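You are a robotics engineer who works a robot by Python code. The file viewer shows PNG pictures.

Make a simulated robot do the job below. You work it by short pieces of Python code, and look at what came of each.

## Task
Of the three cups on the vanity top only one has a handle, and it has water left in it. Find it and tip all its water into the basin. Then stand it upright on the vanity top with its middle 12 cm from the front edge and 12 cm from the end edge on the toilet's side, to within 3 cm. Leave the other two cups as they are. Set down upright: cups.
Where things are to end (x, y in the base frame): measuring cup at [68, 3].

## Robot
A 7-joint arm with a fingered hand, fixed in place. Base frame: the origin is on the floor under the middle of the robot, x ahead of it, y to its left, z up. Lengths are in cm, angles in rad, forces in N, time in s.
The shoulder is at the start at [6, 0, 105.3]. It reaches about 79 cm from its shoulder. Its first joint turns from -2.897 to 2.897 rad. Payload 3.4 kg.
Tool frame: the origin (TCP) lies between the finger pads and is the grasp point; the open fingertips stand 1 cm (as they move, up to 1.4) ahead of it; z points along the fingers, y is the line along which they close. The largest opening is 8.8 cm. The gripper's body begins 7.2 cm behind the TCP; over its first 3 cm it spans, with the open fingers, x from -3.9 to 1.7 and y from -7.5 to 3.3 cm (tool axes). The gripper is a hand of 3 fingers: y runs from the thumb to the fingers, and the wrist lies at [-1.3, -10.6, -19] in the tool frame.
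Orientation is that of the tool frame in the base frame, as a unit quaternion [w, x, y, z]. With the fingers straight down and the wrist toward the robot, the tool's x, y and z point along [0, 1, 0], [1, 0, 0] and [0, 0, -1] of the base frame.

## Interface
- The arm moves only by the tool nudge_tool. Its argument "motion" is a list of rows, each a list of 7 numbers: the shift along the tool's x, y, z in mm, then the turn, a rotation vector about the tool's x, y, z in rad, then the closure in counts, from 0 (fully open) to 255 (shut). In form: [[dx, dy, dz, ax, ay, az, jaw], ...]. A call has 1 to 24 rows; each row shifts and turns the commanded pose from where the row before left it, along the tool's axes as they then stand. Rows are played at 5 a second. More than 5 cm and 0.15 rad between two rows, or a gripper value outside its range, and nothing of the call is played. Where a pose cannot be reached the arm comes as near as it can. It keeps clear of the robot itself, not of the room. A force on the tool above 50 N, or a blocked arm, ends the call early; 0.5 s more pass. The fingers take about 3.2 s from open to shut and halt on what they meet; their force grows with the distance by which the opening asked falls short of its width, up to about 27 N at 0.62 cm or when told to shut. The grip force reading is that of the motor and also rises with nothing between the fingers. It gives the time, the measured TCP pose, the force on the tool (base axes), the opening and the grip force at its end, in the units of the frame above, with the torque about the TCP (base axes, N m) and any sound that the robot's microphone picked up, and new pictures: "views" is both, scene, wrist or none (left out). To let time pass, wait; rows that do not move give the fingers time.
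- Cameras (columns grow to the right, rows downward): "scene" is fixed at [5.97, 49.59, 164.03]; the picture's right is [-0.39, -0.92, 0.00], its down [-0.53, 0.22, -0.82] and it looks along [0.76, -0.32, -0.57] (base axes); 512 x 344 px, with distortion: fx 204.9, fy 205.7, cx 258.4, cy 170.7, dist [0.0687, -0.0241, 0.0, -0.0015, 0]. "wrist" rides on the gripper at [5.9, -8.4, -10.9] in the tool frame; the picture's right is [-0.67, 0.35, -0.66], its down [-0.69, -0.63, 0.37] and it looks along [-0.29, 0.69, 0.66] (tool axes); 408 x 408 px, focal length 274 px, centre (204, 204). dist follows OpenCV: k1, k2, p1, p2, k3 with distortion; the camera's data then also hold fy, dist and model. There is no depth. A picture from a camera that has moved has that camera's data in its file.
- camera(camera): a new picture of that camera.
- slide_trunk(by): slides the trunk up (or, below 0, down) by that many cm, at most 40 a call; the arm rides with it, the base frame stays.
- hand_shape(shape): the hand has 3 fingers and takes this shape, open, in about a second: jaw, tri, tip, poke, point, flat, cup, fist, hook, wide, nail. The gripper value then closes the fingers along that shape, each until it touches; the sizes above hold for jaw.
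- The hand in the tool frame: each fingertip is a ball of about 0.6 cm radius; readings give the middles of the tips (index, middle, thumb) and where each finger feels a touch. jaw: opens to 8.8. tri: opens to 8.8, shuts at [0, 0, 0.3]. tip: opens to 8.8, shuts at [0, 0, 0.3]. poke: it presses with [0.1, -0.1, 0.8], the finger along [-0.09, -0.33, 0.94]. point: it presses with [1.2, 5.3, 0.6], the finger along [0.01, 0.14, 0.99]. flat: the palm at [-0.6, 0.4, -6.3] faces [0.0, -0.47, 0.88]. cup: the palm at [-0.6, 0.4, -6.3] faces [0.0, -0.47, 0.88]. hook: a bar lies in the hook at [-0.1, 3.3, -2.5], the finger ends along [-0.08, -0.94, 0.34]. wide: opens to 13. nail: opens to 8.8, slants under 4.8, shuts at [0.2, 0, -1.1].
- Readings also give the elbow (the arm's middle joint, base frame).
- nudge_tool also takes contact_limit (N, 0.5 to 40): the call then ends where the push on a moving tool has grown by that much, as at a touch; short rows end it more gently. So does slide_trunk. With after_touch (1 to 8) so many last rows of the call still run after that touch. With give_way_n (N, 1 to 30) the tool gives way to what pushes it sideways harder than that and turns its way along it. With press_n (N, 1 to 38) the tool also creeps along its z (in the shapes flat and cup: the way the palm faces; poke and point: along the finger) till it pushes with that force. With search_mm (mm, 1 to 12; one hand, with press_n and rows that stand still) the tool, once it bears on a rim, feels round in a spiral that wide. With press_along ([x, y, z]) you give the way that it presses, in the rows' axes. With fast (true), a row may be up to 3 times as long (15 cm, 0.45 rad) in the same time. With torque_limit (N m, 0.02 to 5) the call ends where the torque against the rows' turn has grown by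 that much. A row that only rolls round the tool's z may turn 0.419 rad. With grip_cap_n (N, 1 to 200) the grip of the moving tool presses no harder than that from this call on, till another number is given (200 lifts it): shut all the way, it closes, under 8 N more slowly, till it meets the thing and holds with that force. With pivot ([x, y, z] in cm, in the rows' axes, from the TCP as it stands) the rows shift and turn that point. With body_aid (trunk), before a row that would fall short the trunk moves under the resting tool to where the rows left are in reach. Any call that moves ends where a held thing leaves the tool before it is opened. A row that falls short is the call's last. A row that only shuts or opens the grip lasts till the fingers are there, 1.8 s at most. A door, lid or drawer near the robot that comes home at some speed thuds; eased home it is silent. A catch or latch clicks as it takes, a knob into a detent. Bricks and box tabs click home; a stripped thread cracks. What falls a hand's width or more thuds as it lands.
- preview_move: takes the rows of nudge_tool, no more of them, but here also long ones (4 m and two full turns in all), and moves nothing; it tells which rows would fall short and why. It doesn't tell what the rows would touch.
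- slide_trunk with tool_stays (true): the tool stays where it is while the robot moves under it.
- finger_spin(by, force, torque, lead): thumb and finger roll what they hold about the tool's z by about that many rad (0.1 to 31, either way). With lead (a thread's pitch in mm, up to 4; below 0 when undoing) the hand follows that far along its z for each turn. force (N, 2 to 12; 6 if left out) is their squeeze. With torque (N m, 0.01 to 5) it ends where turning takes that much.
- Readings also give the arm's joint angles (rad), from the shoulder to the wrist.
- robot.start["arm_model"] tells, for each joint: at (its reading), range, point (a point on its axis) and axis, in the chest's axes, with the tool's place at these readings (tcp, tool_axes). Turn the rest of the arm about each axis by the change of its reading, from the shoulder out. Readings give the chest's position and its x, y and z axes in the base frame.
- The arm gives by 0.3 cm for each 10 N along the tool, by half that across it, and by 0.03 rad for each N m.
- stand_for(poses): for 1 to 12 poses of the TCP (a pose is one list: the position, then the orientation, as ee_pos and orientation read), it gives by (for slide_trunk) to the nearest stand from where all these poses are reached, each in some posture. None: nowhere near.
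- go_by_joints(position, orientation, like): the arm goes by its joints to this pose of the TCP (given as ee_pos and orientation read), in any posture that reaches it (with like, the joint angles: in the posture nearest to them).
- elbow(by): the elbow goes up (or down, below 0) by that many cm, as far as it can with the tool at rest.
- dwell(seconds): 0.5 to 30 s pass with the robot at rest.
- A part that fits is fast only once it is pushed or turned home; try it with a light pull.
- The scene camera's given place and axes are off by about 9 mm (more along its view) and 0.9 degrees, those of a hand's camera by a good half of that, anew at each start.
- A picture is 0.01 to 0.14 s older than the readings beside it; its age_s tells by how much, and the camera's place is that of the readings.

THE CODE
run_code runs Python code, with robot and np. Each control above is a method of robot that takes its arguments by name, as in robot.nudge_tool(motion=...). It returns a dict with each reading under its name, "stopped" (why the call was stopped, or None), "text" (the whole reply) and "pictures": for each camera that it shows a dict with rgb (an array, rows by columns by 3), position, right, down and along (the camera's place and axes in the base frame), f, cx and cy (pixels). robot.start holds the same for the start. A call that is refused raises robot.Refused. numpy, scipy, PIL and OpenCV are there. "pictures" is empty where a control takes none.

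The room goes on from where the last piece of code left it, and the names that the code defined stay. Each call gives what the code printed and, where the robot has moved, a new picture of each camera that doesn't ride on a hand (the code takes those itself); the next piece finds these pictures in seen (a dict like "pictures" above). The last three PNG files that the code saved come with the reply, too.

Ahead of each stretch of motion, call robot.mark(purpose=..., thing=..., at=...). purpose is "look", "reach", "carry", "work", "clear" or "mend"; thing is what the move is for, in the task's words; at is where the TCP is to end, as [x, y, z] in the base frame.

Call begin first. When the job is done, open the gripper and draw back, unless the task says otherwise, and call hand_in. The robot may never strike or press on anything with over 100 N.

Request:
begin()

```text
The code runs in /workdir/runs/start0.
clock: 0.0
ee_pos: [43.76, 6.08, 123.45]
orientation: [0.0, 0.706, 0.708, 0.0]
ft_force: [0.5, 0.4, -0.5]
wrist_torque: [-0.01, 0.02, 0.0]
gripper_width: 8.77
grasp_force: 0.1
shape: jaw
fingertips: [[0.45, 4.86, 0.24], [-0.92, 5.0, 0.31], [-0.05, -5.06, 0.11]]
joint angles: [-0.051, -0.192, 0.099, 1.513, -0.08, 1.18, 0.161]
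elbow: [4.24, 0.33, 131.39]
trunk travel left (down, up): [-52.6, 6.4]
chest position: [-0.06, 0.13, 105.27]
chest axes: [[1.0, 0.0, 0.0006], [0.0, 1.0, -0.0006], [-0.0006, 0.0006, 1.0]]
at 0 s; pictures: scene
```

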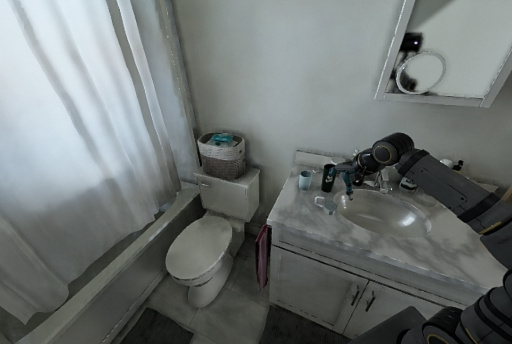

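```python
from PIL import Image
import cv2
print(robot.start.keys())
print(robot.start['arm_model'])
s=robot.camera(camera='scene'); w=robot.camera(camera='wrist')
S=s['pictures']['scene']; W=w['pictures']['wrist']
for P in (S,W): print({k:v for k,v in P.items() if k!='rgb'})
Image.fromarray(S['rgb']).crop((250,120,512,320)).resize((262*5,200*5),Image.BICUBIC).save('s.png')
Image.fromarray(W['rgb']).resize((1020,1020),Image.BICUBIC).save('w.png')
```

```text
dict_keys(['stopped', 'text', 'clock', 'ee_pos', 'orientation', 'ft_force', 'wrist_torque', 'gripper_width', 'grasp_force', 'shape', 'fingertips', 'joint angles', 'elbow', 'trunk travel left (down, up)', 'chest position', 'chest axes', 'pictures', 'arm_model'])
{'at': [-0.05044, -0.19129, 0.09983, 1.51337, -0.07994, 1.18002, 0.16074], 'range': [[-2.86234, 2.86234], [-1.46608, 2.05949], [-2.56563, 2.56563], [0.03491, 2.56563], [-2.86234, 2.86234], [-2.00713, 2.00713], [-3.00197, 3.00197]], 'point': [[6.05, -0.05, -15.32], [6.06, -0.06, 0.03], [4.58, -0.14, 7.7], [4.46, 0.18, 26.24], [13.14, 1.59, 32.0], [33.39, 4.71, 37.16], [37.59, 4.71, 31.57]], 'axis': [[-0.0006, 0.0006, -1.0], [-0.0504, 0.9987, 0.0006], [-0.1893, -0.0102, 0.9819], [-0.1479, 0.9888, -0.0183], [0.9583, 0.1478, 0.2446], [-0.1279, 0.9872, -0.0955], [0.6013, 0.0006, -0.799]], 'slides': [False, False, False, False, False, False, False], 'tcp': [43.96, 5.99, 18.18], 'tool_axes': [[0.0, 1.0, 0.0007], [1.0, 0.0, -0.0006], [-0.0006, 0.0007, -1.0]]}
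{'position': array([  5.97,  49.59, 164.03]), 'right': array([-0.3874, -0.9219,  0.    ]), 'down': array([-0.5251,  0.2206, -0.8219]), 'along': array([ 0.7578, -0.3184, -0.5696]), 'f': 204.9, 'cx': 258.4, 'cy': 170.7, 'fy': 205.7, 'dist': array([ 0.0687, -0.0241,  0.    , -0.0015,  0.    ]), 'model': 'radial', 'age_s': 0.03}
{'position': array([ 35.4 ,  11.9 , 134.43]), 'right': array([ 0.3481, -0.6696,  0.6562]), 'down': array([-0.6299, -0.6854, -0.3652]), 'along': array([ 0.6943, -0.2862, -0.6604]), 'f': 274.1, 'cx': 204.0, 'cy': 204.0, 'age_s': 0.016}
at 0 s; pictures: s.png, w.png
```

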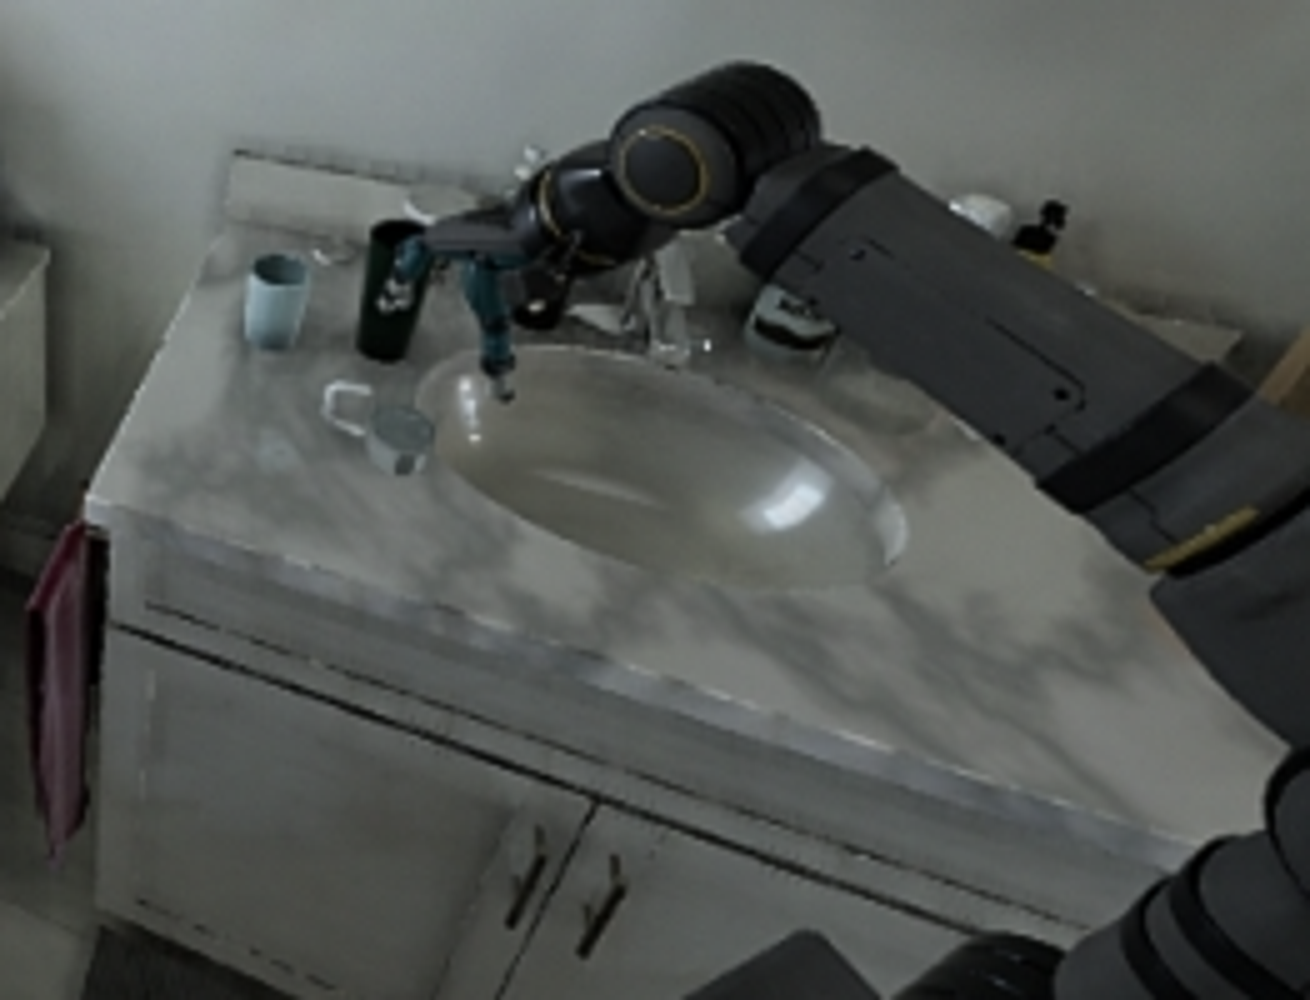

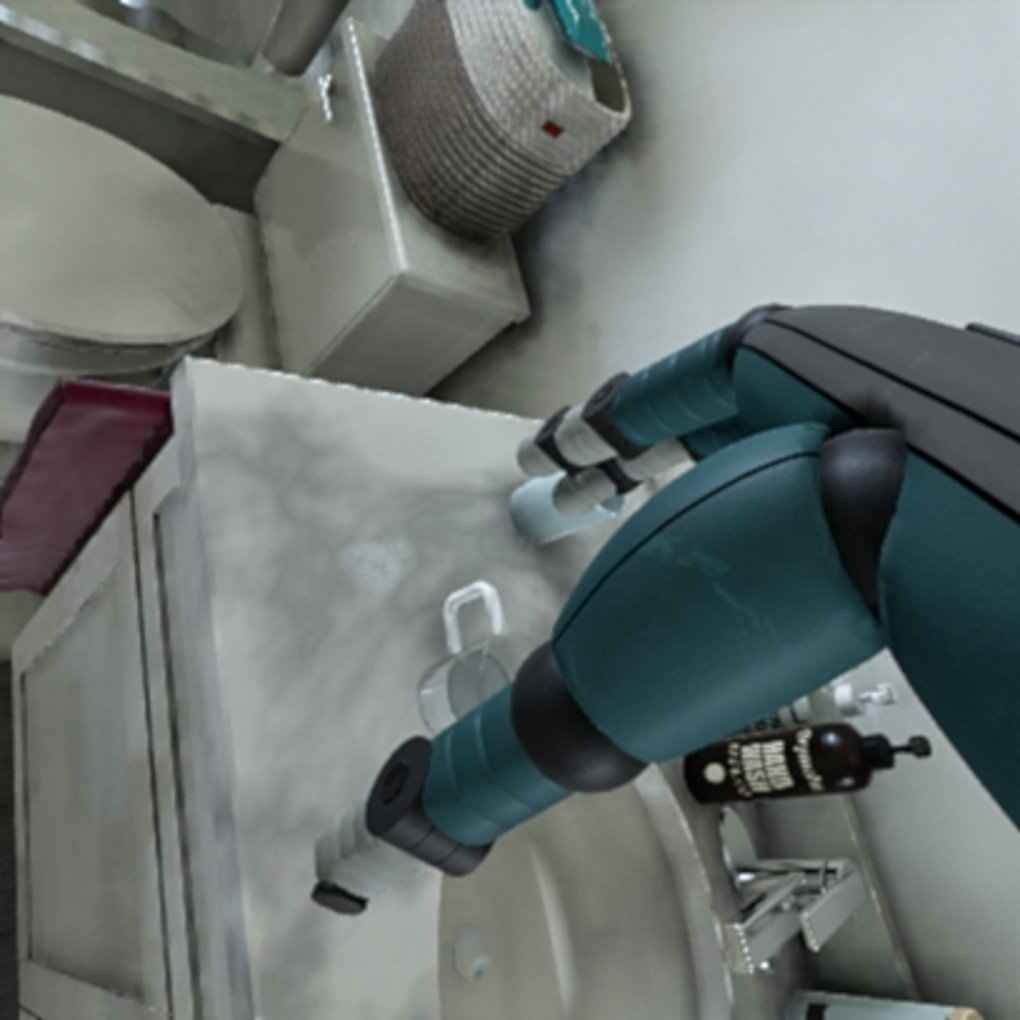

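```python
def ray(P,u,v):
    if 'dist' in P:
        K=np.array([[P['f'],0,P['cx']],[0,P.get('fy',P['f']),P['cy']],[0,0,1]])
        x,y=cv2.undistortPoints(np.array([[[u,v]]],float),K,np.array(P['dist'],float))[0,0]
    else: x,y=(u-P['cx'])/P['f'],(v-P['cy'])/P['f']
    d=P['right']*x+P['down']*y+P['along']; return d/np.linalg.norm(d)
def onz(P,u,v,z):
    d=ray(P,u,v); return P['position']+d*(z-P['position'][2])/d[2]
def proj(P,X):
    X=np.atleast_2d(X).astype(float)-P['position']
    c=np.stack([X@P['right'],X@P['down'],X@P['along']],1)
    K=np.array([[P['f'],0,P['cx']],[0,P.get('fy',P['f']),P['cy']],[0,0,1]])
    return cv2.projectPoints(c,np.zeros(3),np.zeros(3),K,np.array(P.get('dist',np.zeros(5)),float))[0][:,0]
def tri(*obs):
    A=np.zeros((3,3));b=np.zeros(3)
    for P,u,v in obs:
        d=ray(P,u,v);M=np.eye(3)-np.outer(d,d);A+=M;b+=M@P['position']
    X=np.linalg.solve(A,b)
    return X.round(1),[round(float(np.linalg.norm(np.cross(X-P['position'],ray(P,u,v)))),2) for P,u,v in obs]
def avg(cam,n=8):
    ps=[robot.camera(camera=cam)['pictures'][cam] for i in range(n)]
    P=dict(ps[-1]);P['rgb']=np.mean([p['rgb'] for p in ps],0).round().astype(np.uint8);return P
from PIL import ImageDraw
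def zoom(P,box,k,name,pts=None,stretch=True,step=10):
    a=P['rgb'][box[1]:box[3],box[0]:box[2]].astype(float)
    if stretch:
        lo,hi=np.percentile(a,1),np.percentile(a,99.7);a=np.clip((a-lo)/(hi-lo),0,1)*255
    im=Image.fromarray(a.astype(np.uint8)).resize((a.shape[1]*k,a.shape[0]*k),Image.BICUBIC)
    d=ImageDraw.Draw(im)
    for u in range(-(-box[0]//step)*step,box[2],step):
        x=(u-box[0]+.5)*k;d.line([x,0,x,8],fill='yellow');d.text((x+2,8),str(u),fill='yellow')
    for v in range(-(-box[1]//step)*step,box[3],step):
        y=(v-box[1]+.5)*k;d.line([0,y,8,y],fill='yellow');d.text((10,y-5),str(v),fill='yellow')
    if pts is not None:
        for u,v in pts:
            x=(u-box[0]+.5)*k;y=(v-box[1]+.5)*k;d.ellipse([x-1.2,y-1.2,x+1.2,y+1.2],fill='red')
    im.save(name)
S0=avg('scene');W0=avg('wrist')
zoom(S0,(290,160,360,230),14,'s.png')
zoom(W0,(145,210,235,310),10,'w.png')
print('corner',tri((S0,267.2,218.3),(W0,74,143)))
print('handle',tri((S0,316.5,196.5),(W0,192.5,234)))
print(robot.camera(camera='scene')['text'])
```

```text
corner (array([65.9, 20.4, 92.3]), [0.99, 0.99])
handle (array([63.5, -3.9, 99.3]), [1.05, 1.05])
taken
at 0 s; pictures: s.png, w.png
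```

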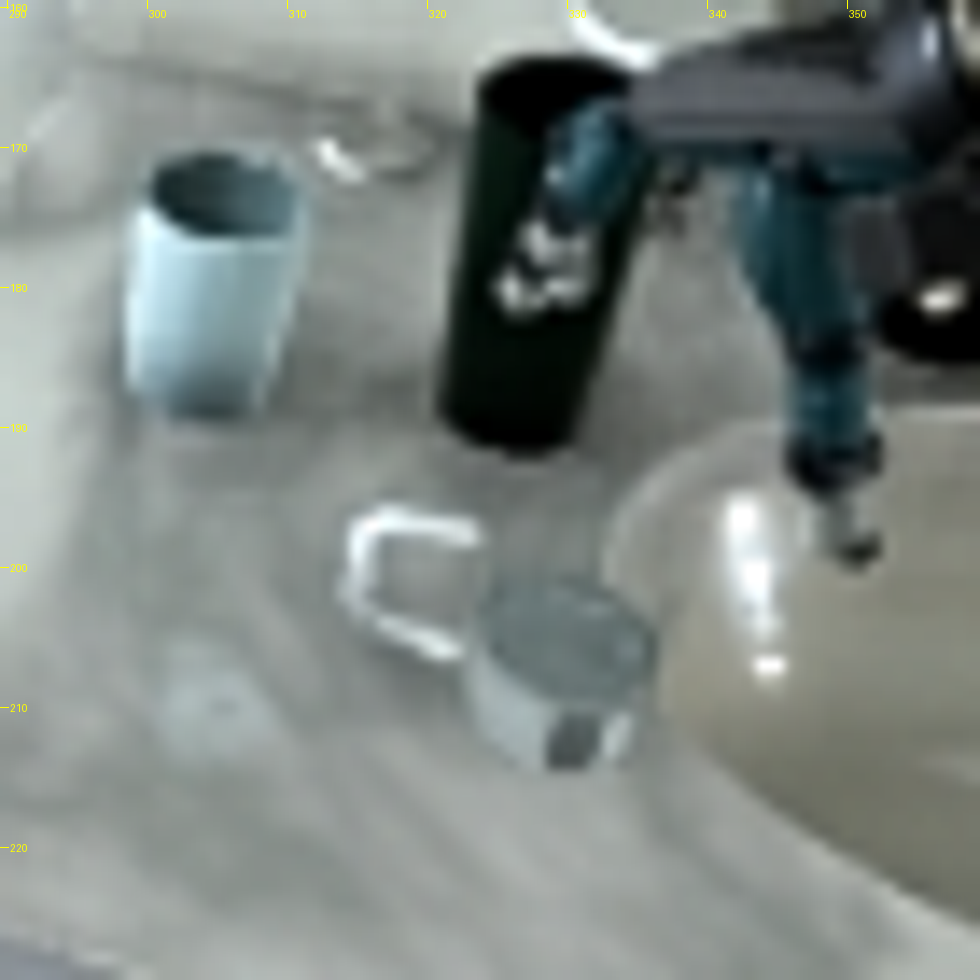

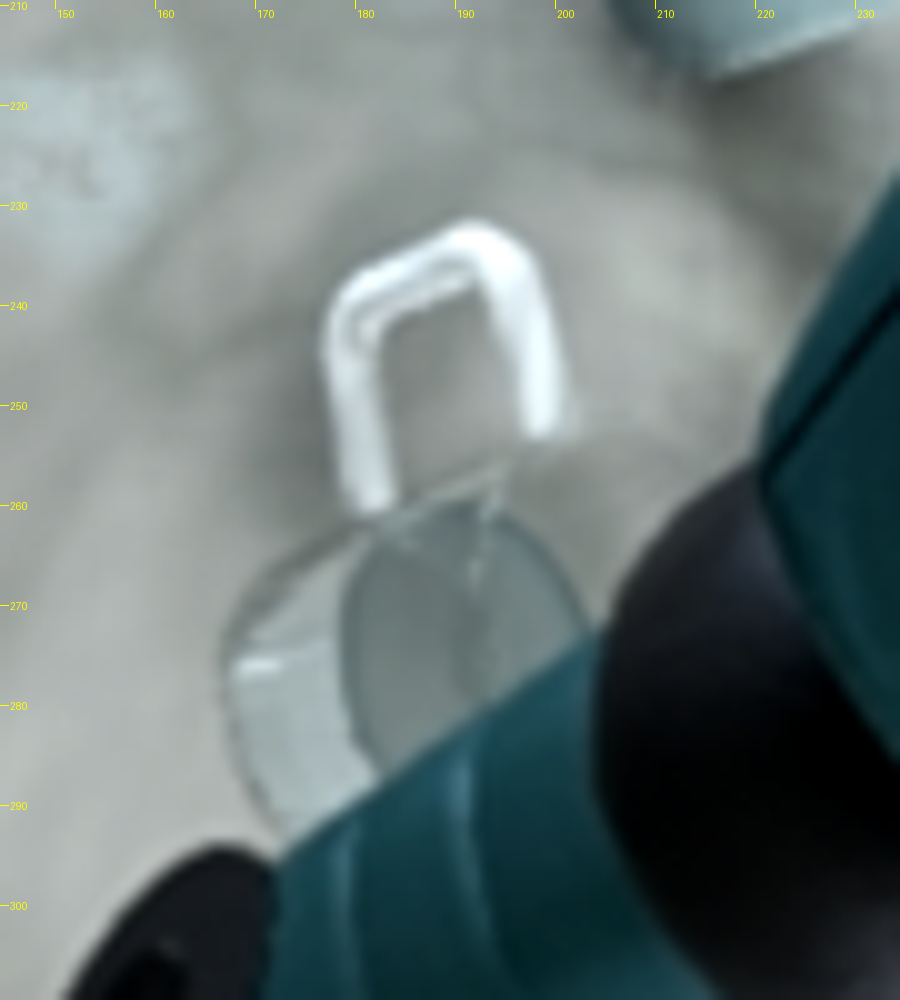

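```python
zoom(S0,(255,140,385,260),8,'s.png')
zoom(S0,(330,180,512,300),7,'s2.png')
zoom(W0,(40,120,300,408),4,'w.png',step=20)
for z in (80,83,85,87,90,92):
    c=onz(S0,267.2,218.3,z);f=onz(S0,427,269,z);e=onz(S0,294,167,z)
    c2=onz(W0,74,143,z);f2=onz(W0,101,400,z);e2=onz(W0,214,168,z)
    print(z,c.round(1),f.round(1),e.round(1),'|',c2.round(1),f2.round(1),e2.round(1))
```

```text
80 [74.6 15.6 80. ] [ 24.5 -34.5  80. ] [112.  -23.5  80. ] | [76.3 23.1 80. ] [ 40.7 -12.5  80. ] [108.4  -8.5  80. ]
83 [72.2 16.8 83. ] [ 23.8 -31.5  83. ] [108.2 -20.9  83. ] | [74.1 22.5 83. ] [ 40.4 -11.2  83. ] [104.4  -7.4  83. ]
85 [70.5 17.6 85. ] [ 23.4 -29.5  85. ] [105.7 -19.1  85. ] | [72.6 22.1 85. ] [ 40.2 -10.3  85. ] [101.7  -6.6  85. ]
87 [68.9 18.4 87. ] [ 22.9 -27.5  87. ] [103.2 -17.4  87. ] | [71.1 21.7 87. ] [40.  -9.4 87. ] [99.  -5.9 87. ]
90 [66.4 19.6 90. ] [ 22.3 -24.5  90. ] [ 99.4 -14.8  90. ] | [68.8 21.1 90. ] [39.7 -8.1 90. ] [95.  -4.8 90. ]
92 [64.8 20.5 92. ] [ 21.8 -22.5  92. ] [ 96.8 -13.   92. ] | [67.3 20.7 92. ] [39.5 -7.2 92. ] [92.3 -4.  92. ]
at 0 s; pictures: s.png, s2.png, w.png
```

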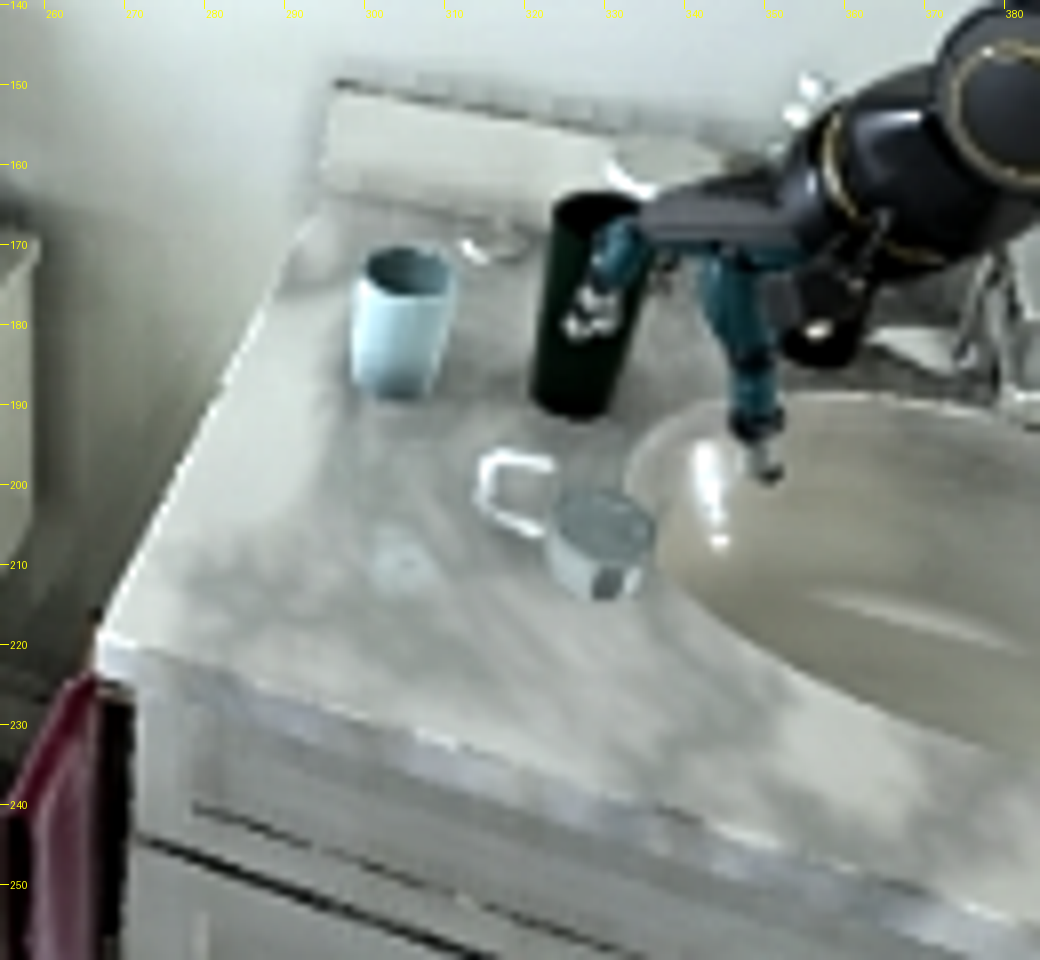

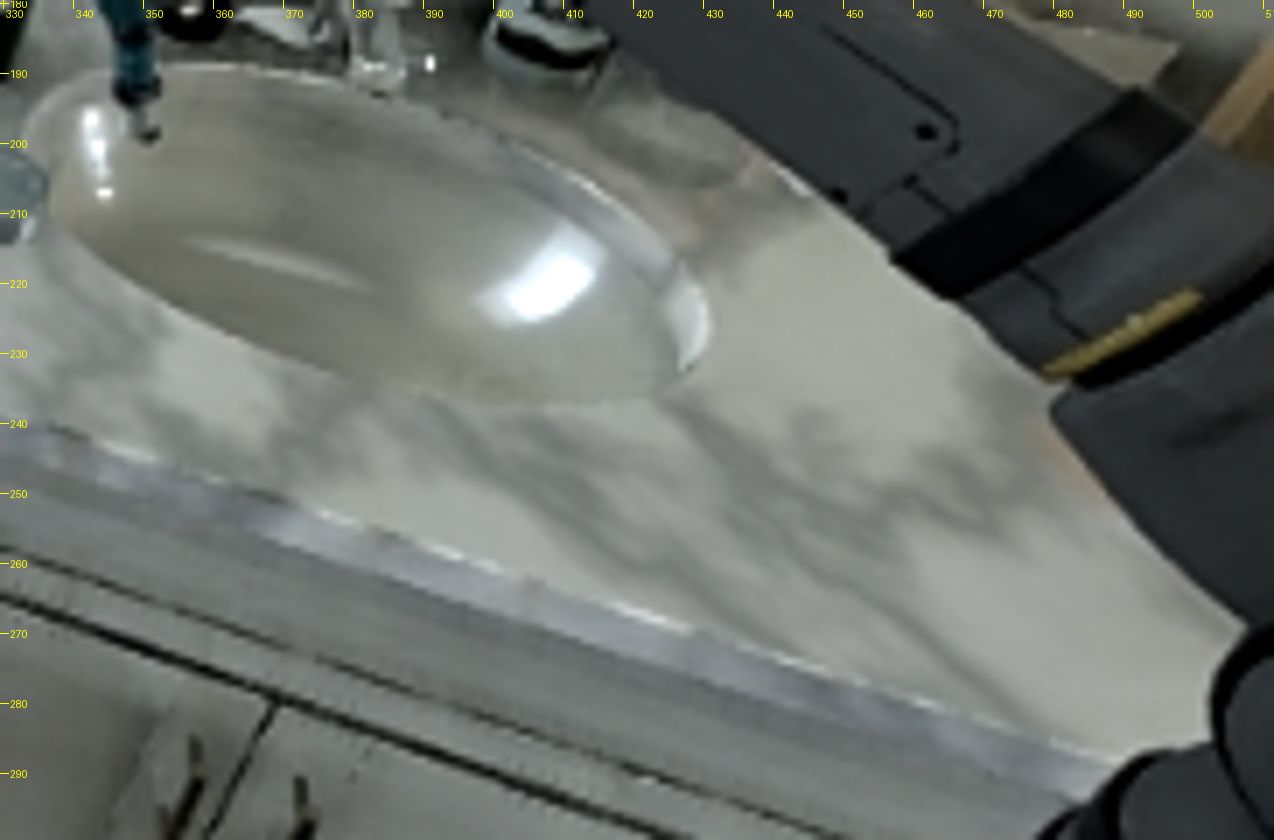

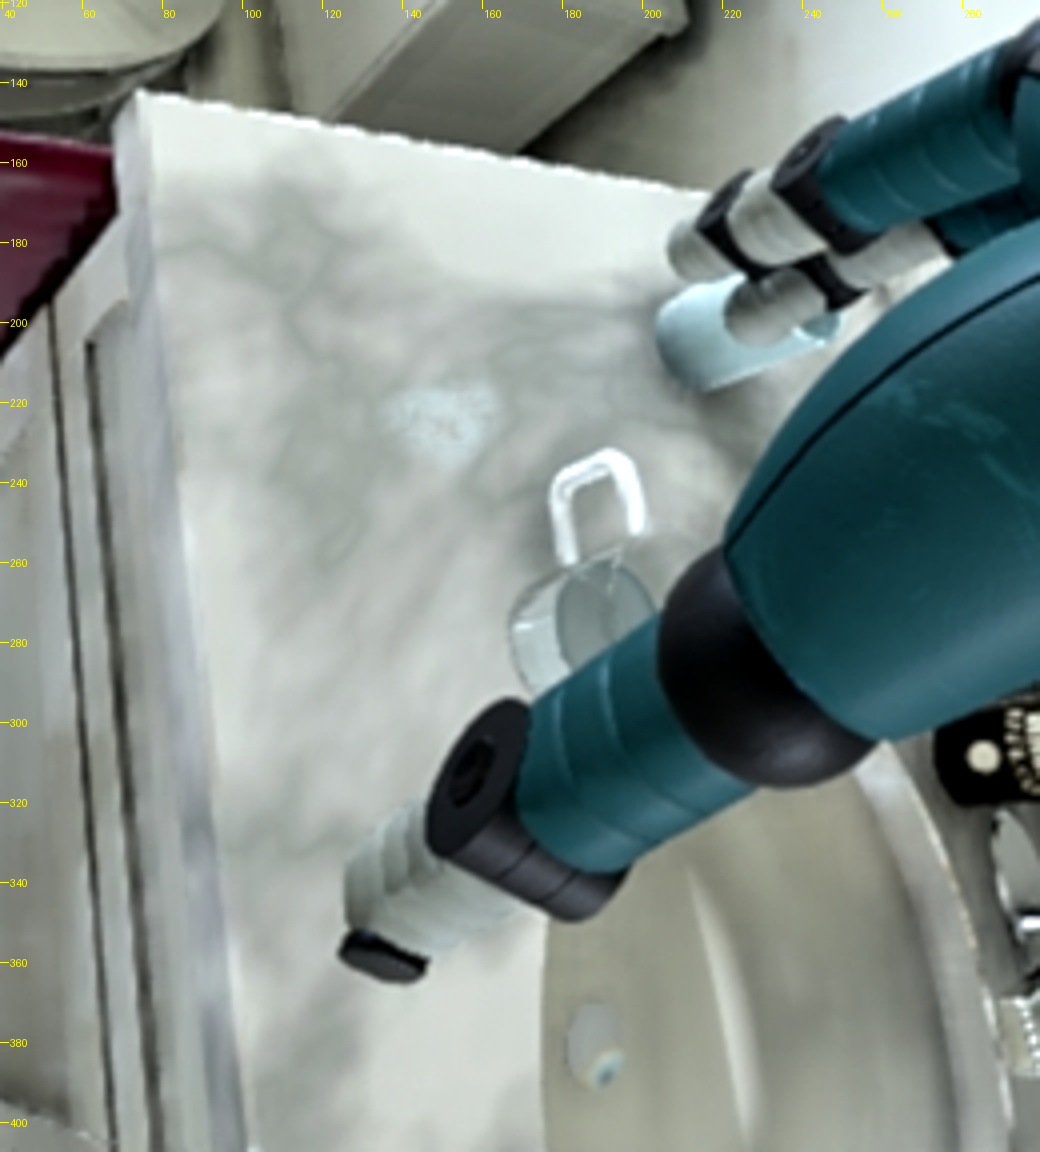

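```python
from scipy.spatial.transform import Rotation as Rot
def Rq(q): return Rot.from_quat([q[1],q[2],q[3],q[0]]).as_matrix()
def qR(R):
    q=Rot.from_matrix(R).as_quat();return [float(q[3]),float(q[0]),float(q[1]),float(q[2])]
st=robot.start
p0=np.array(st['ee_pos']);R0=Rq(st['orientation'])
tips=p0+np.array(st['fingertips'])@R0.T
print(proj(S0,tips),proj(W0,tips))
zoom(S0,(310,160,370,220),14,'s.png',pts=proj(S0,tips))
zoom(W0,(100,150,260,380),4,'w.png',pts=proj(W0,tips),step=20)
def ortho(P,z,name,x=(20,110),y=(-60,30),k=10):
    xs=np.arange(x[1],x[0],-1/k);ys=np.arange(y[1],y[0],-1/k)
    X,Y=np.meshgrid(xs,ys,indexing='ij')
    pts=np.stack([X.ravel(),Y.ravel(),np.full(X.size,z)],1)
    uv=proj(P,pts).reshape(X.shape+(2,)).astype(np.float32)
    uv[((pts-P['position'])@P['along']<1).reshape(X.shape)]=-10
    im=Image.fromarray(cv2.remap(P['rgb'],uv[...,0],uv[...,1],cv2.INTER_CUBIC))
    d=ImageDraw.Draw(im)
    for a in range(x[0],x[1]+1,10):
        for b in range(y[0],y[1]+1,10):
            r,c=(x[1]-a)*k,(y[1]-b)*k;d.line([c-3,r,c+3,r],fill='red');d.line([c,r-3,c,r+3],fill='red');d.text((c+3,r),f'{a},{b}',fill='yellow')
    if name: im.save(name)
    return im
a=ortho(S0,90,None,k=9);b=ortho(W0,90,None,k=9)
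Image.fromarray(np.hstack([np.array(a),np.array(b)])).save('o.png')
```

```text
[[327.31226876 175.65796395]
 [330.33497517 174.66998949]
 [350.49588032 193.05977078]] [[216.48573082 195.56323403]
 [229.65887894 208.64092342]
 [150.91472408 349.6566089 ]]
at 0 s; pictures: s.png, w.png, o.png
```

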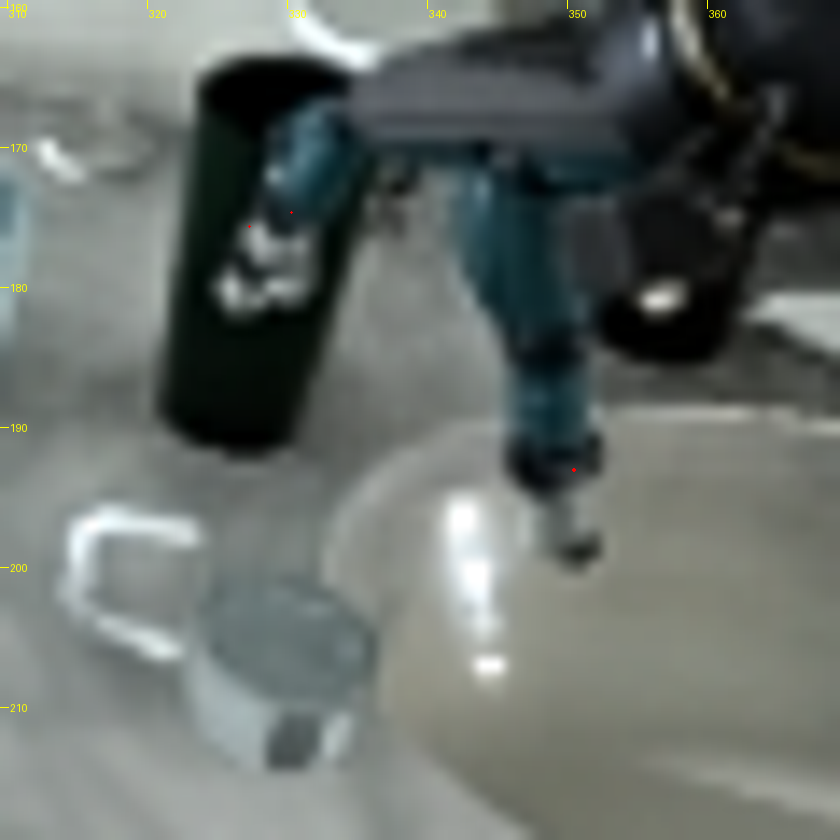

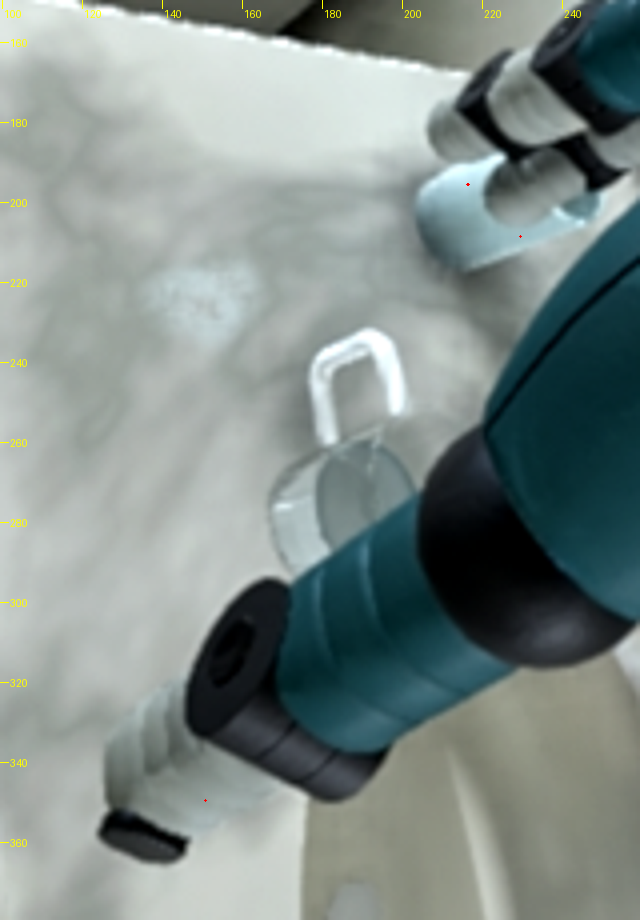

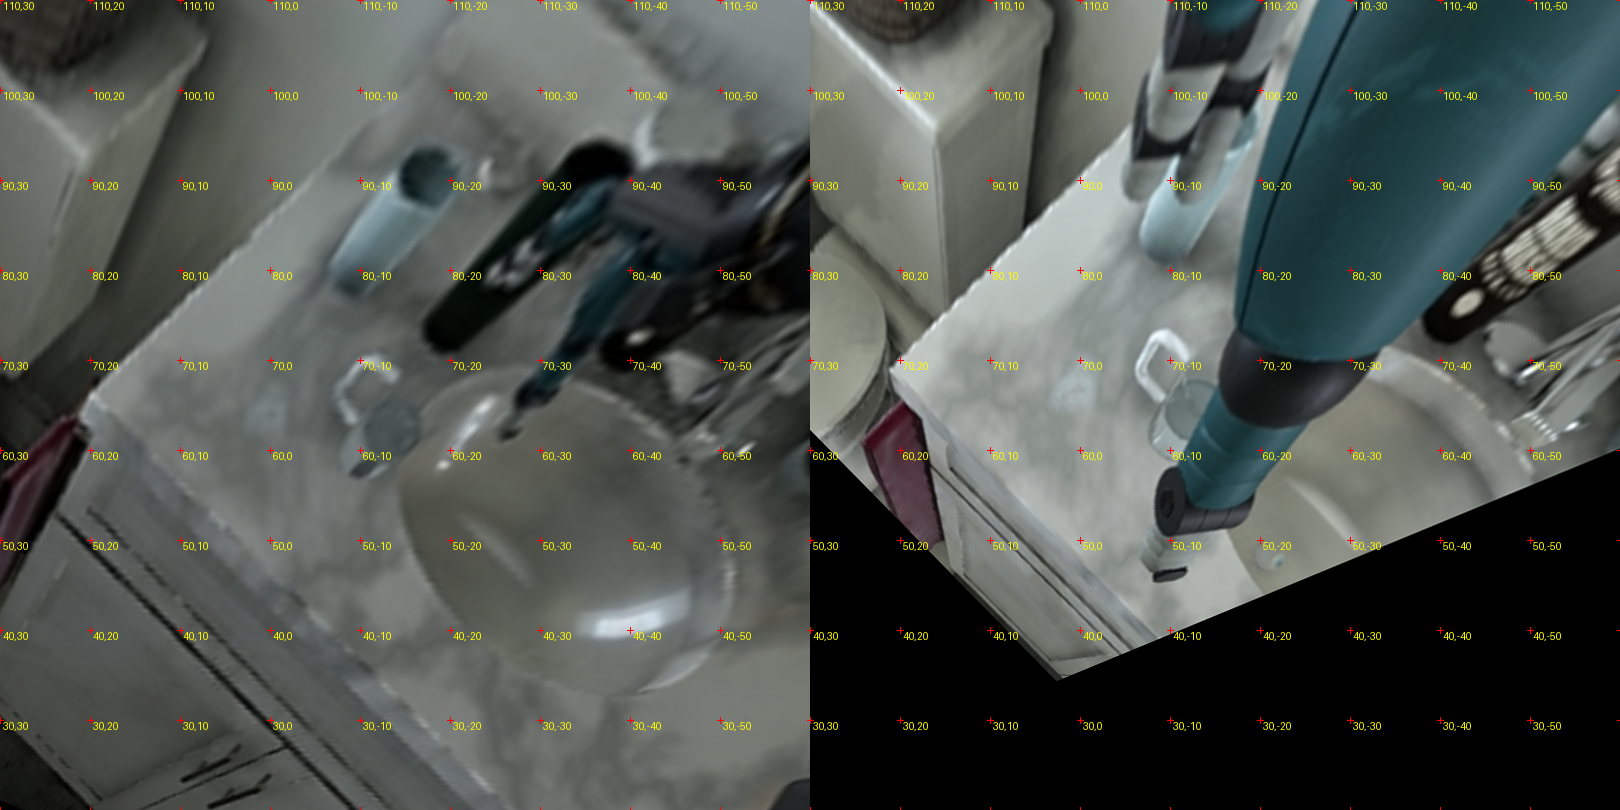

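```python
from scipy.optimize import least_squares
def corr(P,e):
    # e: 3 shift (camera axes, cm), 3 rot (camera axes, rad)
    C=np.stack([P['right'],P['down'],P['along']],1)
    Q=dict(P);Q['position']=P['position']+C@e[:3];C2=C@Rot.from_rotvec(e[3:6]).as_matrix()
    Q['right'],Q['down'],Q['along']=C2.T;return Q
tipS=np.array([[326.2,180.3],[329.8,179.7],[350.0,197.5]]);tipW=np.array([[214,181.5],[229,197.5],[140,340]])
frontS=[(267.2,218.3),(305,230.5),(345,243.3),(375,253),(392,258),(425,268.5),(448,275.7),(470,282.7)]
endS=[(269.5,213.5),(276,200),(282.5,187),(288,176.5)]
frontW=[(78,180),(84,235),(92,310),(101,400)]
endW=[(90,145),(130,151.5),(170,159),(210,166.5)]
def res(x):
    A=corr(S0,x[:6]);B=corr(W0,x[6:12]);z=x[12];c=x[13:15];th=x[15]
    n=np.array([np.cos(th),np.sin(th)]);t=np.array([n[1],-n[0]]) # n: into depth, t: along the front away from toilet
    r=[x[:3]/[.5,.5,.8],x[3:6]/.01,x[6:9]/[.3,.3,.45],x[9:12]/.006]
    r+= [(proj(A,tips)-tipS).ravel()/.8,((proj(B,tips)-tipW)/np.array([[1.5],[1.5],[4]])).ravel()]
    for P,F,E in((A,frontS,endS),(B,frontW,endW)):
        r.append([(onz(P,*p,z)[:2]-c)@n/.3 for p in F]);r.append([(onz(P,*p,z)[:2]-c)@t/.3 for p in E])
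    r.append((c+12*n+12*t-[68,3])/.35)
    r.append((onz(A,305.2,210,z)-onz(B,151.5,226,z))[:2]/.5)
    return np.concatenate(r)
x0=np.zeros(16);x0[12:]=[89,68,20,-np.pi/4]
o=least_squares(res,x0);x=o.x;print(x.round(3),o.cost);print(np.sqrt(np.diag(np.linalg.inv(o.jac.T@o.jac))).round(3));print(o.fun.round(1))
eS,eW,ZT=x[:6],x[6:12],x[12]
A=corr(S0,eS);B=corr(W0,eW)
for n,a,b in [('h top out',(316.3,197),(192.5,234.5)),('h top in',(323.5,197.6),(198.5,253)),('h low in',(322.3,206),(182,260.5)),('h low out',(314.7,202.5),(180,240.5)),('water',(330,205.3),(191.5,277))]:
    print(n,tri((A,*a),(B,*b)))
a=ortho(A,ZT,None,k=9);b=ortho(B,ZT,None,k=9)
Image.fromarray(np.hstack([np.array(a),np.array(b)])).save('o.png')
```

```text
[ 2.0400e-01 -5.4400e-01 -9.8800e-01  1.4000e-02 -6.0000e-03  1.0000e-03
  1.3700e-01  6.7400e-01  7.2000e-01 -6.0000e-03  3.0000e-03 -1.0000e-03
  9.1238e+01  6.7701e+01  1.9782e+01 -7.8700e-01] 10.897323624058968
[0.406 0.38  0.58  0.005 0.005 0.006 0.101 0.1   0.221 0.004 0.005 0.005
 0.475 0.346 0.202 0.008]
[ 0.4 -1.1 -1.2  1.4 -0.6  0.1  0.5  2.2  1.6 -1.   0.4 -0.2  1.1 -0.2
  0.3 -0.7 -0.1  0.   0.1  1.  -0.7 -0.4  0.8  0.   0.8 -0.  -0.3 -0.5
  0.2  0.2  0.3  0.1  0.6  0.1 -0.   0.3 -0.3 -0.2 -0.1 -0.3  0.6 -0.2
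 -0.2 -0.3 -0.9 -0.5 -0.1 -0.2]
h top out (array([64.9, -5.3, 98.5]), [0.01, 0.01])
h top in (array([62.5, -7.7, 99.1]), [0.15, 0.15])
h low in (array([63. , -8.4, 93.2]), [0.01, 0.01])
h low out (array([65.4, -5.6, 94.3]), [0.13, 0.13])
water (array([ 60.6, -10.8,  94.9]), [0.01, 0.01])
at 0 s; pictures: o.png
```

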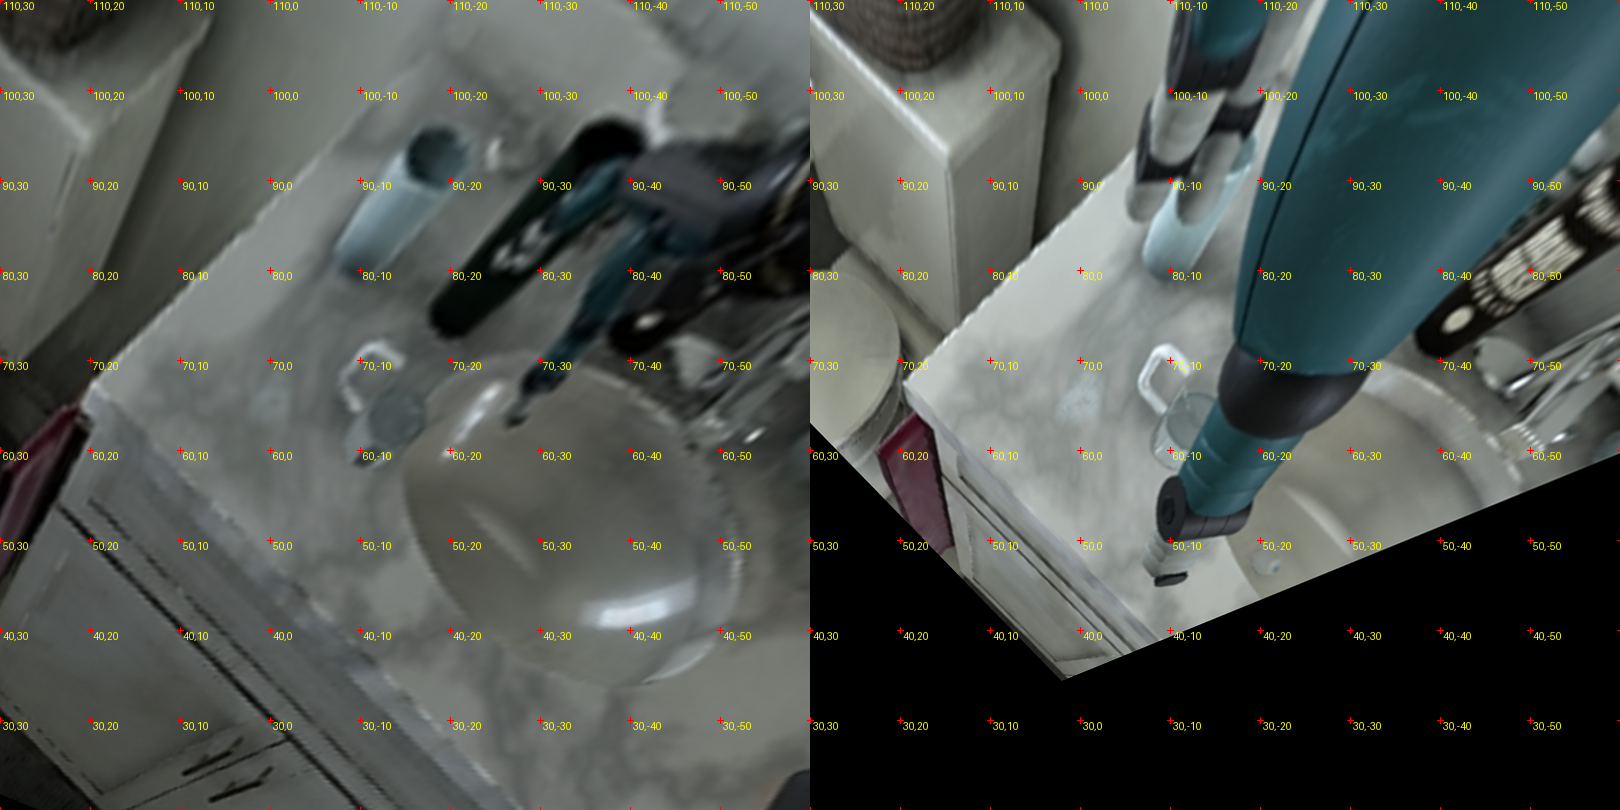

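```python
am=st['arm_model']
AT=np.array(am['at']);PT=np.array(am['point']);AX=np.array(am['axis']);RG=np.array(am['range'])
def fk(q,cz=105.27):
    R=np.eye(3);t=np.zeros(3);pts=[];axs=[]
    for i in range(7):
        pts.append(R@PT[i]+t);axs.append(R@AX[i])
        Ri=Rot.from_rotvec(AX[i]*(q[i]-AT[i])).as_matrix()
        t=t+R@(PT[i]-Ri@PT[i]);R=R@Ri
    o=np.array([-.06,.13,cz])
    return R@np.array(am['tcp'])+t+o,R@np.array(am['tool_axes']).T,np.array(pts)+o,np.array(axs)
def ik(q,p,R,cz=105.27):
    q=np.array(q,float)
    for k in range(60):
        P,Rr,pts,axs=fk(q,cz)
        e=np.r_[(p-P)/30,Rot.from_matrix(R@Rr.T).as_rotvec()]
        if np.linalg.norm(e)<1e-4:break
        J=np.vstack([np.cross(axs,P-pts).T/30,axs.T])
        q=np.clip(q+J.T@np.linalg.solve(J@J.T+1e-3*np.eye(6),e),RG[:,0],RG[:,1])
    return q,np.linalg.norm(e)
def side(az,pitch):
    a,p=np.radians([az,pitch])
    z=np.array([np.cos(a)*np.cos(p),np.sin(a)*np.cos(p),-np.sin(p)]);y=np.array([np.sin(a),-np.cos(a),0])
    return np.stack([np.cross(y,z),y,z],1)
def line(pa,Ra,pb,Rb,n,ease=True):
    rv=Rot.from_matrix(Rb@Ra.T).as_rotvec();out=[]
    for i in range(1,n+1):
        s=i/n
        if ease:s=.5*s+.5*(3*s*s-2*s**3)
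        out.append((np.array(pa)+(np.array(pb)-pa)*s,Rot.from_rotvec(rv*s).as_matrix()@Ra))
    return out
def rows(p,R,poses,jaw):
    out=[]
    for i,(p2,R2) in enumerate(poses):
        j=jaw[i] if hasattr(jaw,'__len__') else jaw
        out.append([*map(float,R.T@(p2-p)*10),*map(float,Rot.from_matrix(R.T@R2).as_rotvec()),j]);p,R=p2,R2
    return out
def sim(q,poses,cz=105.27,every=3):
    for i,(p,R) in enumerate(poses):
        q,e=ik(q,p,R,cz)
        if i%every==every-1 or i==len(poses)-1:
            pts=fk(q,cz)[2];print(i,q.round(2),round(e,3),'el',pts[3].round(0),'wr',pts[5].round(0))
    return q
C=np.array([60.8,-10.8,95.5])
for az,pitch in((10,25),):
    Rg=side(az,pitch);pre=C-Rg[:,2]*11+[0,0,3]
    a=line(p0,R0,pre,Rg,18);b=line(pre,Rg,C,Rg,6);c=line(C,Rg,C+[0,0,6],Rg,3)+line(C+[0,0,6],Rg,np.array([52,-24,103]),Rg,6)
    ax=np.array([np.cos(np.radians(az)),np.sin(np.radians(az)),0])
    d=line(np.array([52,-24,103]),Rg,np.array([52,-26,104]),Rot.from_rotvec(ax*np.radians(125)).as_matrix()@Rg,18)
    q=st['joint angles']
    for seg in(a,b,c,d): q=sim(q,seg);print()
    pv=robot.preview_move(motion=rows(p0,R0,[a[-1],b[-1],c[2],c[-1],d[8],d[-1]],0));print(pv)
```

```text
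2 [-0.01 -0.29  0.06  1.73 -0.04  0.97  0.27] 0.0 el [  2.   0. 131.] wr [ 32.   2. 139.]
5 [ 0.06 -0.38  0.02  1.99 -0.02  0.66  0.44] 0.0 el [ -0.   1. 131.] wr [ 31.  -1. 133.]
8 [ 0.2  -0.4   0.05  2.23 -0.    0.3   0.69] 0.0 el [ -1.   2. 131.] wr [ 30.  -3. 126.]
11 [ 0.53 -0.33  0.3   2.39  0.06 -0.05  0.97] 0.0 el [  2.   4. 131.] wr [ 30.  -4. 119.]
14 [ 0.88 -0.19  0.65  2.44  0.38 -0.34  0.95] 0.0 el [  6.   3. 131.] wr [ 31.  -5. 114.]
17 [ 0.92 -0.    0.71  2.43  0.57 -0.57  0.92] 0.0 el [  9.  -1. 131.] wr [ 32.  -5. 110.]

2 [ 0.83  0.35  0.72  2.26  0.64 -0.78  0.72] 0.0 el [ 15.  -7. 129.] wr [ 37.  -4. 106.]
5 [ 0.71  0.63  0.67  2.05  0.63 -0.89  0.61] 0.0 el [ 21. -10. 125.] wr [ 42.  -3. 102.]

2 [ 0.74  0.43  0.72  2.05  0.8  -0.74  0.51] 0.0 el [ 17.  -7. 128.] wr [ 42.  -3. 108.]
5 [ 0.98  0.3   0.71  2.17  0.51 -0.59  0.75] 0.0 el [ 14.  -7. 129.] wr [ 37. -10. 109.]
8 [ 1.26  0.23  0.74  2.22  0.08 -0.48  1.08] 0.0 el [ 11.  -7. 130.] wr [ 33. -17. 110.]

2 [ 1.48  0.25  0.92  2.13 -0.14 -0.2   1.42] 0.0 el [ 10.  -8. 130.] wr [ 33. -19. 113.]
5 [ 1.76  0.51  1.24  1.96 -0.24  0.2   1.58] 0.0 el [  7. -14. 127.] wr [ 34. -23. 115.]
8 [ 1.73  0.75  1.27  1.73 -0.12  0.59  1.63] 0.0 el [  6. -19. 124.] wr [ 35. -29. 116.]
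11 [1.64 0.94 1.22 1.49 0.02 0.93 1.75] 0.0 el [  8. -22. 120.] wr [ 36. -35. 115.]
14 [1.57 1.1  1.19 1.3  0.14 1.16 1.9 ] 0.0 el [  9. -24. 116.] wr [ 36. -39. 111.]
17 [1.53 1.2  1.18 1.21 0.24 1.29 2.01] 0.0 el [ 10. -25. 114.] wr [ 37. -41. 109.]

{'stopped': None, 'text': 'every row is in reach\nfingertips at the last pose, as now bent (base frame): [[52.0, -23.5, 99.8], [51.3, -22.5, 100.5], [52.6, -28.8, 108.1]]', 'every row is in reach': '', 'fingertips at the last pose, as now bent (base frame)': [[52.0, -23.5, 99.8], [51.3, -22.5, 100.5], [52.6, -28.8, 108.1]], 'pictures': {}}
at 0 s; pictures: scene
```

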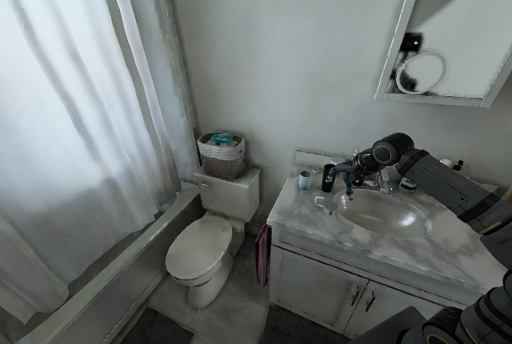

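```python
def wcam(p,R):
    B=corr(W0,eW);Q=dict(B);M=R@R0.T
    Q['position']=p+M@(B['position']-p0)
    for k in('right','down','along'):Q[k]=M@B[k]
    return Q
def circ(c,r,z,n=36):
    t=np.linspace(0,2*np.pi,n,endpoint=False);return np.stack([c[0]+r*np.cos(t),c[1]+r*np.sin(t),np.full(n,z)],1)
cupm=np.vstack([circ(C,3.2,91),circ(C,3.8,100)])
Rg=side(10,22);pre=C-Rg[:,2]*10+[0,0,2.5]
a=line(p0,R0,pre,Rg,18)+line(pre,Rg,C,Rg,2)
ims=[]
for i in(7,10,13,17,18,19):
    im=W0['rgb'].copy()
    for u,v in proj(wcam(*a[i]),cupm):cv2.circle(im,(int(u),int(v)),1,(255,0,0),-1)
    ims.append(im);print(i,a[i][0].round(1),wcam(*a[i])['position'].round(1))
Image.fromarray(np.vstack([np.hstack(ims[:3]),np.hstack(ims[3:])])).save('o.png')
print(robot.preview_move(motion=rows(p0,R0,a,0))['text'])
```

```text
7 [ 47.2  -1.9 114.1] [ 38.1   3.5 123.6]
10 [ 48.8  -5.7 109.6] [3.960e+01 1.000e-01 1.187e+02]
13 [ 50.3  -9.2 105.5] [ 41.1  -2.9 114.3]
17 [ 51.7 -12.4 101.7] [ 42.7  -5.6 110.3]
18 [ 56.2 -11.6  98.6] [ 47.2  -4.8 107.2]
19 [ 60.8 -10.8  95.5] [ 51.8  -4.  104.1]
every row is in reach
fingertips at the last pose, as now bent (base frame): [[62.1, -15.6, 95.9], [61.7, -15.8, 94.6], [60.1, -5.9, 95.5]]
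at 0 s; pictures: scene, o.png
```

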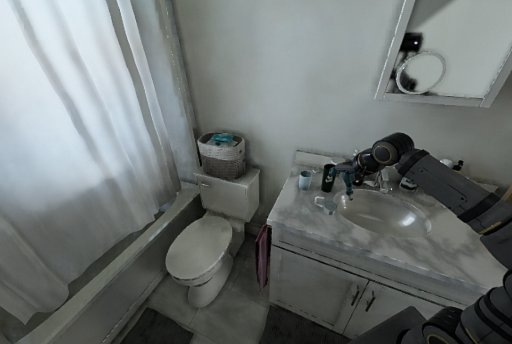

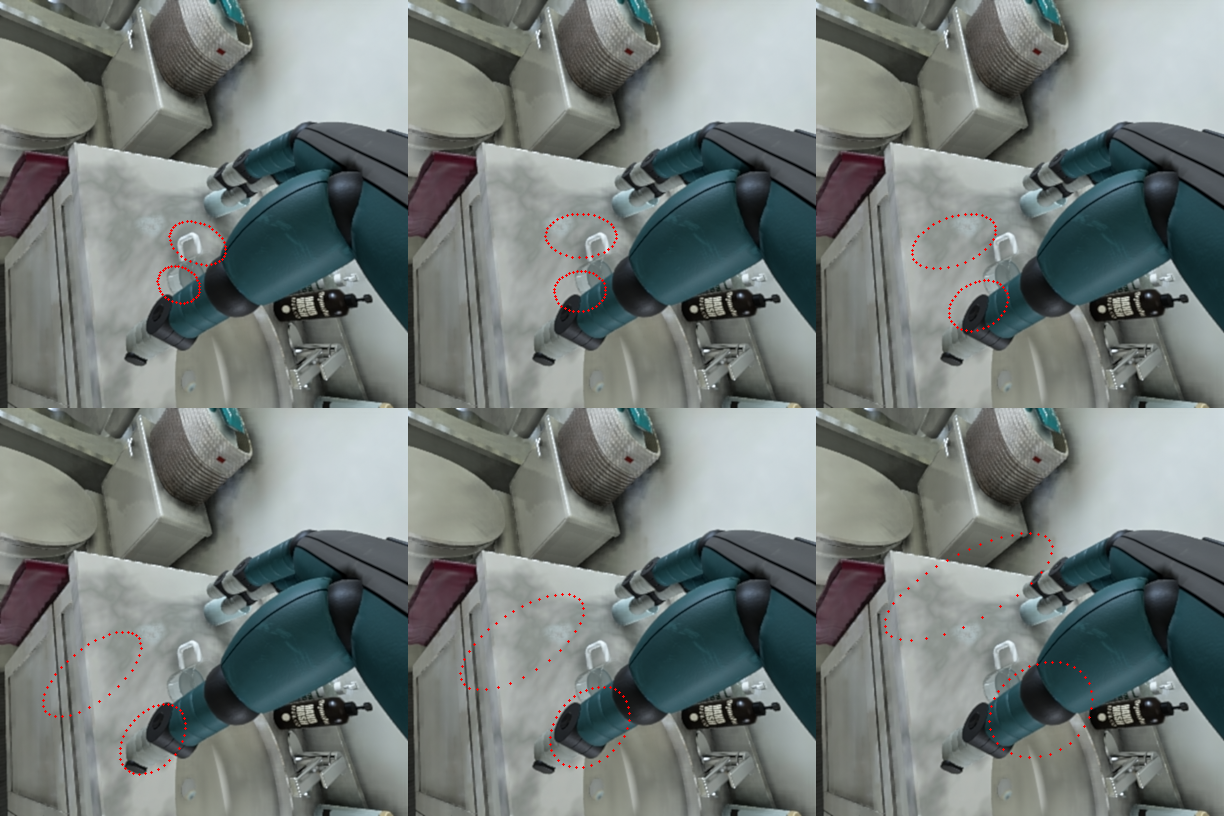

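```python
cur=[p0,R0]
def show(r):
    print({k:r[k] for k in r if k in('stopped','clock','ee_pos','orientation','ft_force','wrist_torque','gripper_width','grasp_force','joint angles','elbow','fingertips','chest position')})
def go(poses,jaw,**kw):
    r=robot.nudge_tool(motion=rows(cur[0],cur[1],poses,jaw),**kw)
    print(r['text'])
    if r['stopped']: cur[:]=[np.array(r['ee_pos']),Rq(r['orientation'])]
    else: cur[:]=poses[-1]
    print('err',(np.array(r['ee_pos'])-poses[-1][0]).round(2),Rot.from_matrix(Rq(r['orientation'])@poses[-1][1].T).as_rotvec().round(3))
    return r
robot.mark(purpose='reach',thing='measuring cup',at=[float(v) for v in C])
r1=go(line(p0,R0,*a[10],12),0)
W1=avg('wrist');S1=avg('scene')
zoom(W1,(0,0,408,408),3,'w.png',step=20,stretch=False)
zoom(W1,(110,170,250,320),7,'w2.png')
zoom(S1,(280,150,410,260),8,'s.png')
```

```text
clock: 3.7
ee_pos: [48.96, -5.84, 109.75]
orientation: [-0.032, 0.859, 0.337, 0.384]
ft_force: [0.3, 0.2, -0.3]
wrist_torque: [-0.01, -0.01, 0.01]
gripper_width: 8.78
grasp_force: 0.0
shape: jaw
fingertips: [[0.45, 4.86, 0.24], [-0.92, 5.0, 0.31], [-0.05, -5.06, 0.11]]
joint angles: [0.365, -0.325, 0.159, 2.361, 0.098, -0.014, 0.82]
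elbow: [1.32, 2.43, 131.2]
joints allow a turn about the tool's z of: [3.142, -3.665]
trunk travel left (down, up): [-52.6, 6.4]
chest position: [-0.06, 0.12, 105.27]
chest axes: [[1.0, 0.0, 0.0006], [0.0, 1.0, -0.0005], [-0.0006, 0.0005, 1.0]]
err [ 0.16 -0.13  0.14] [-0.002  0.001 -0.004]
at 4 s; pictures: scene, w.png, w2.png, s.png
```

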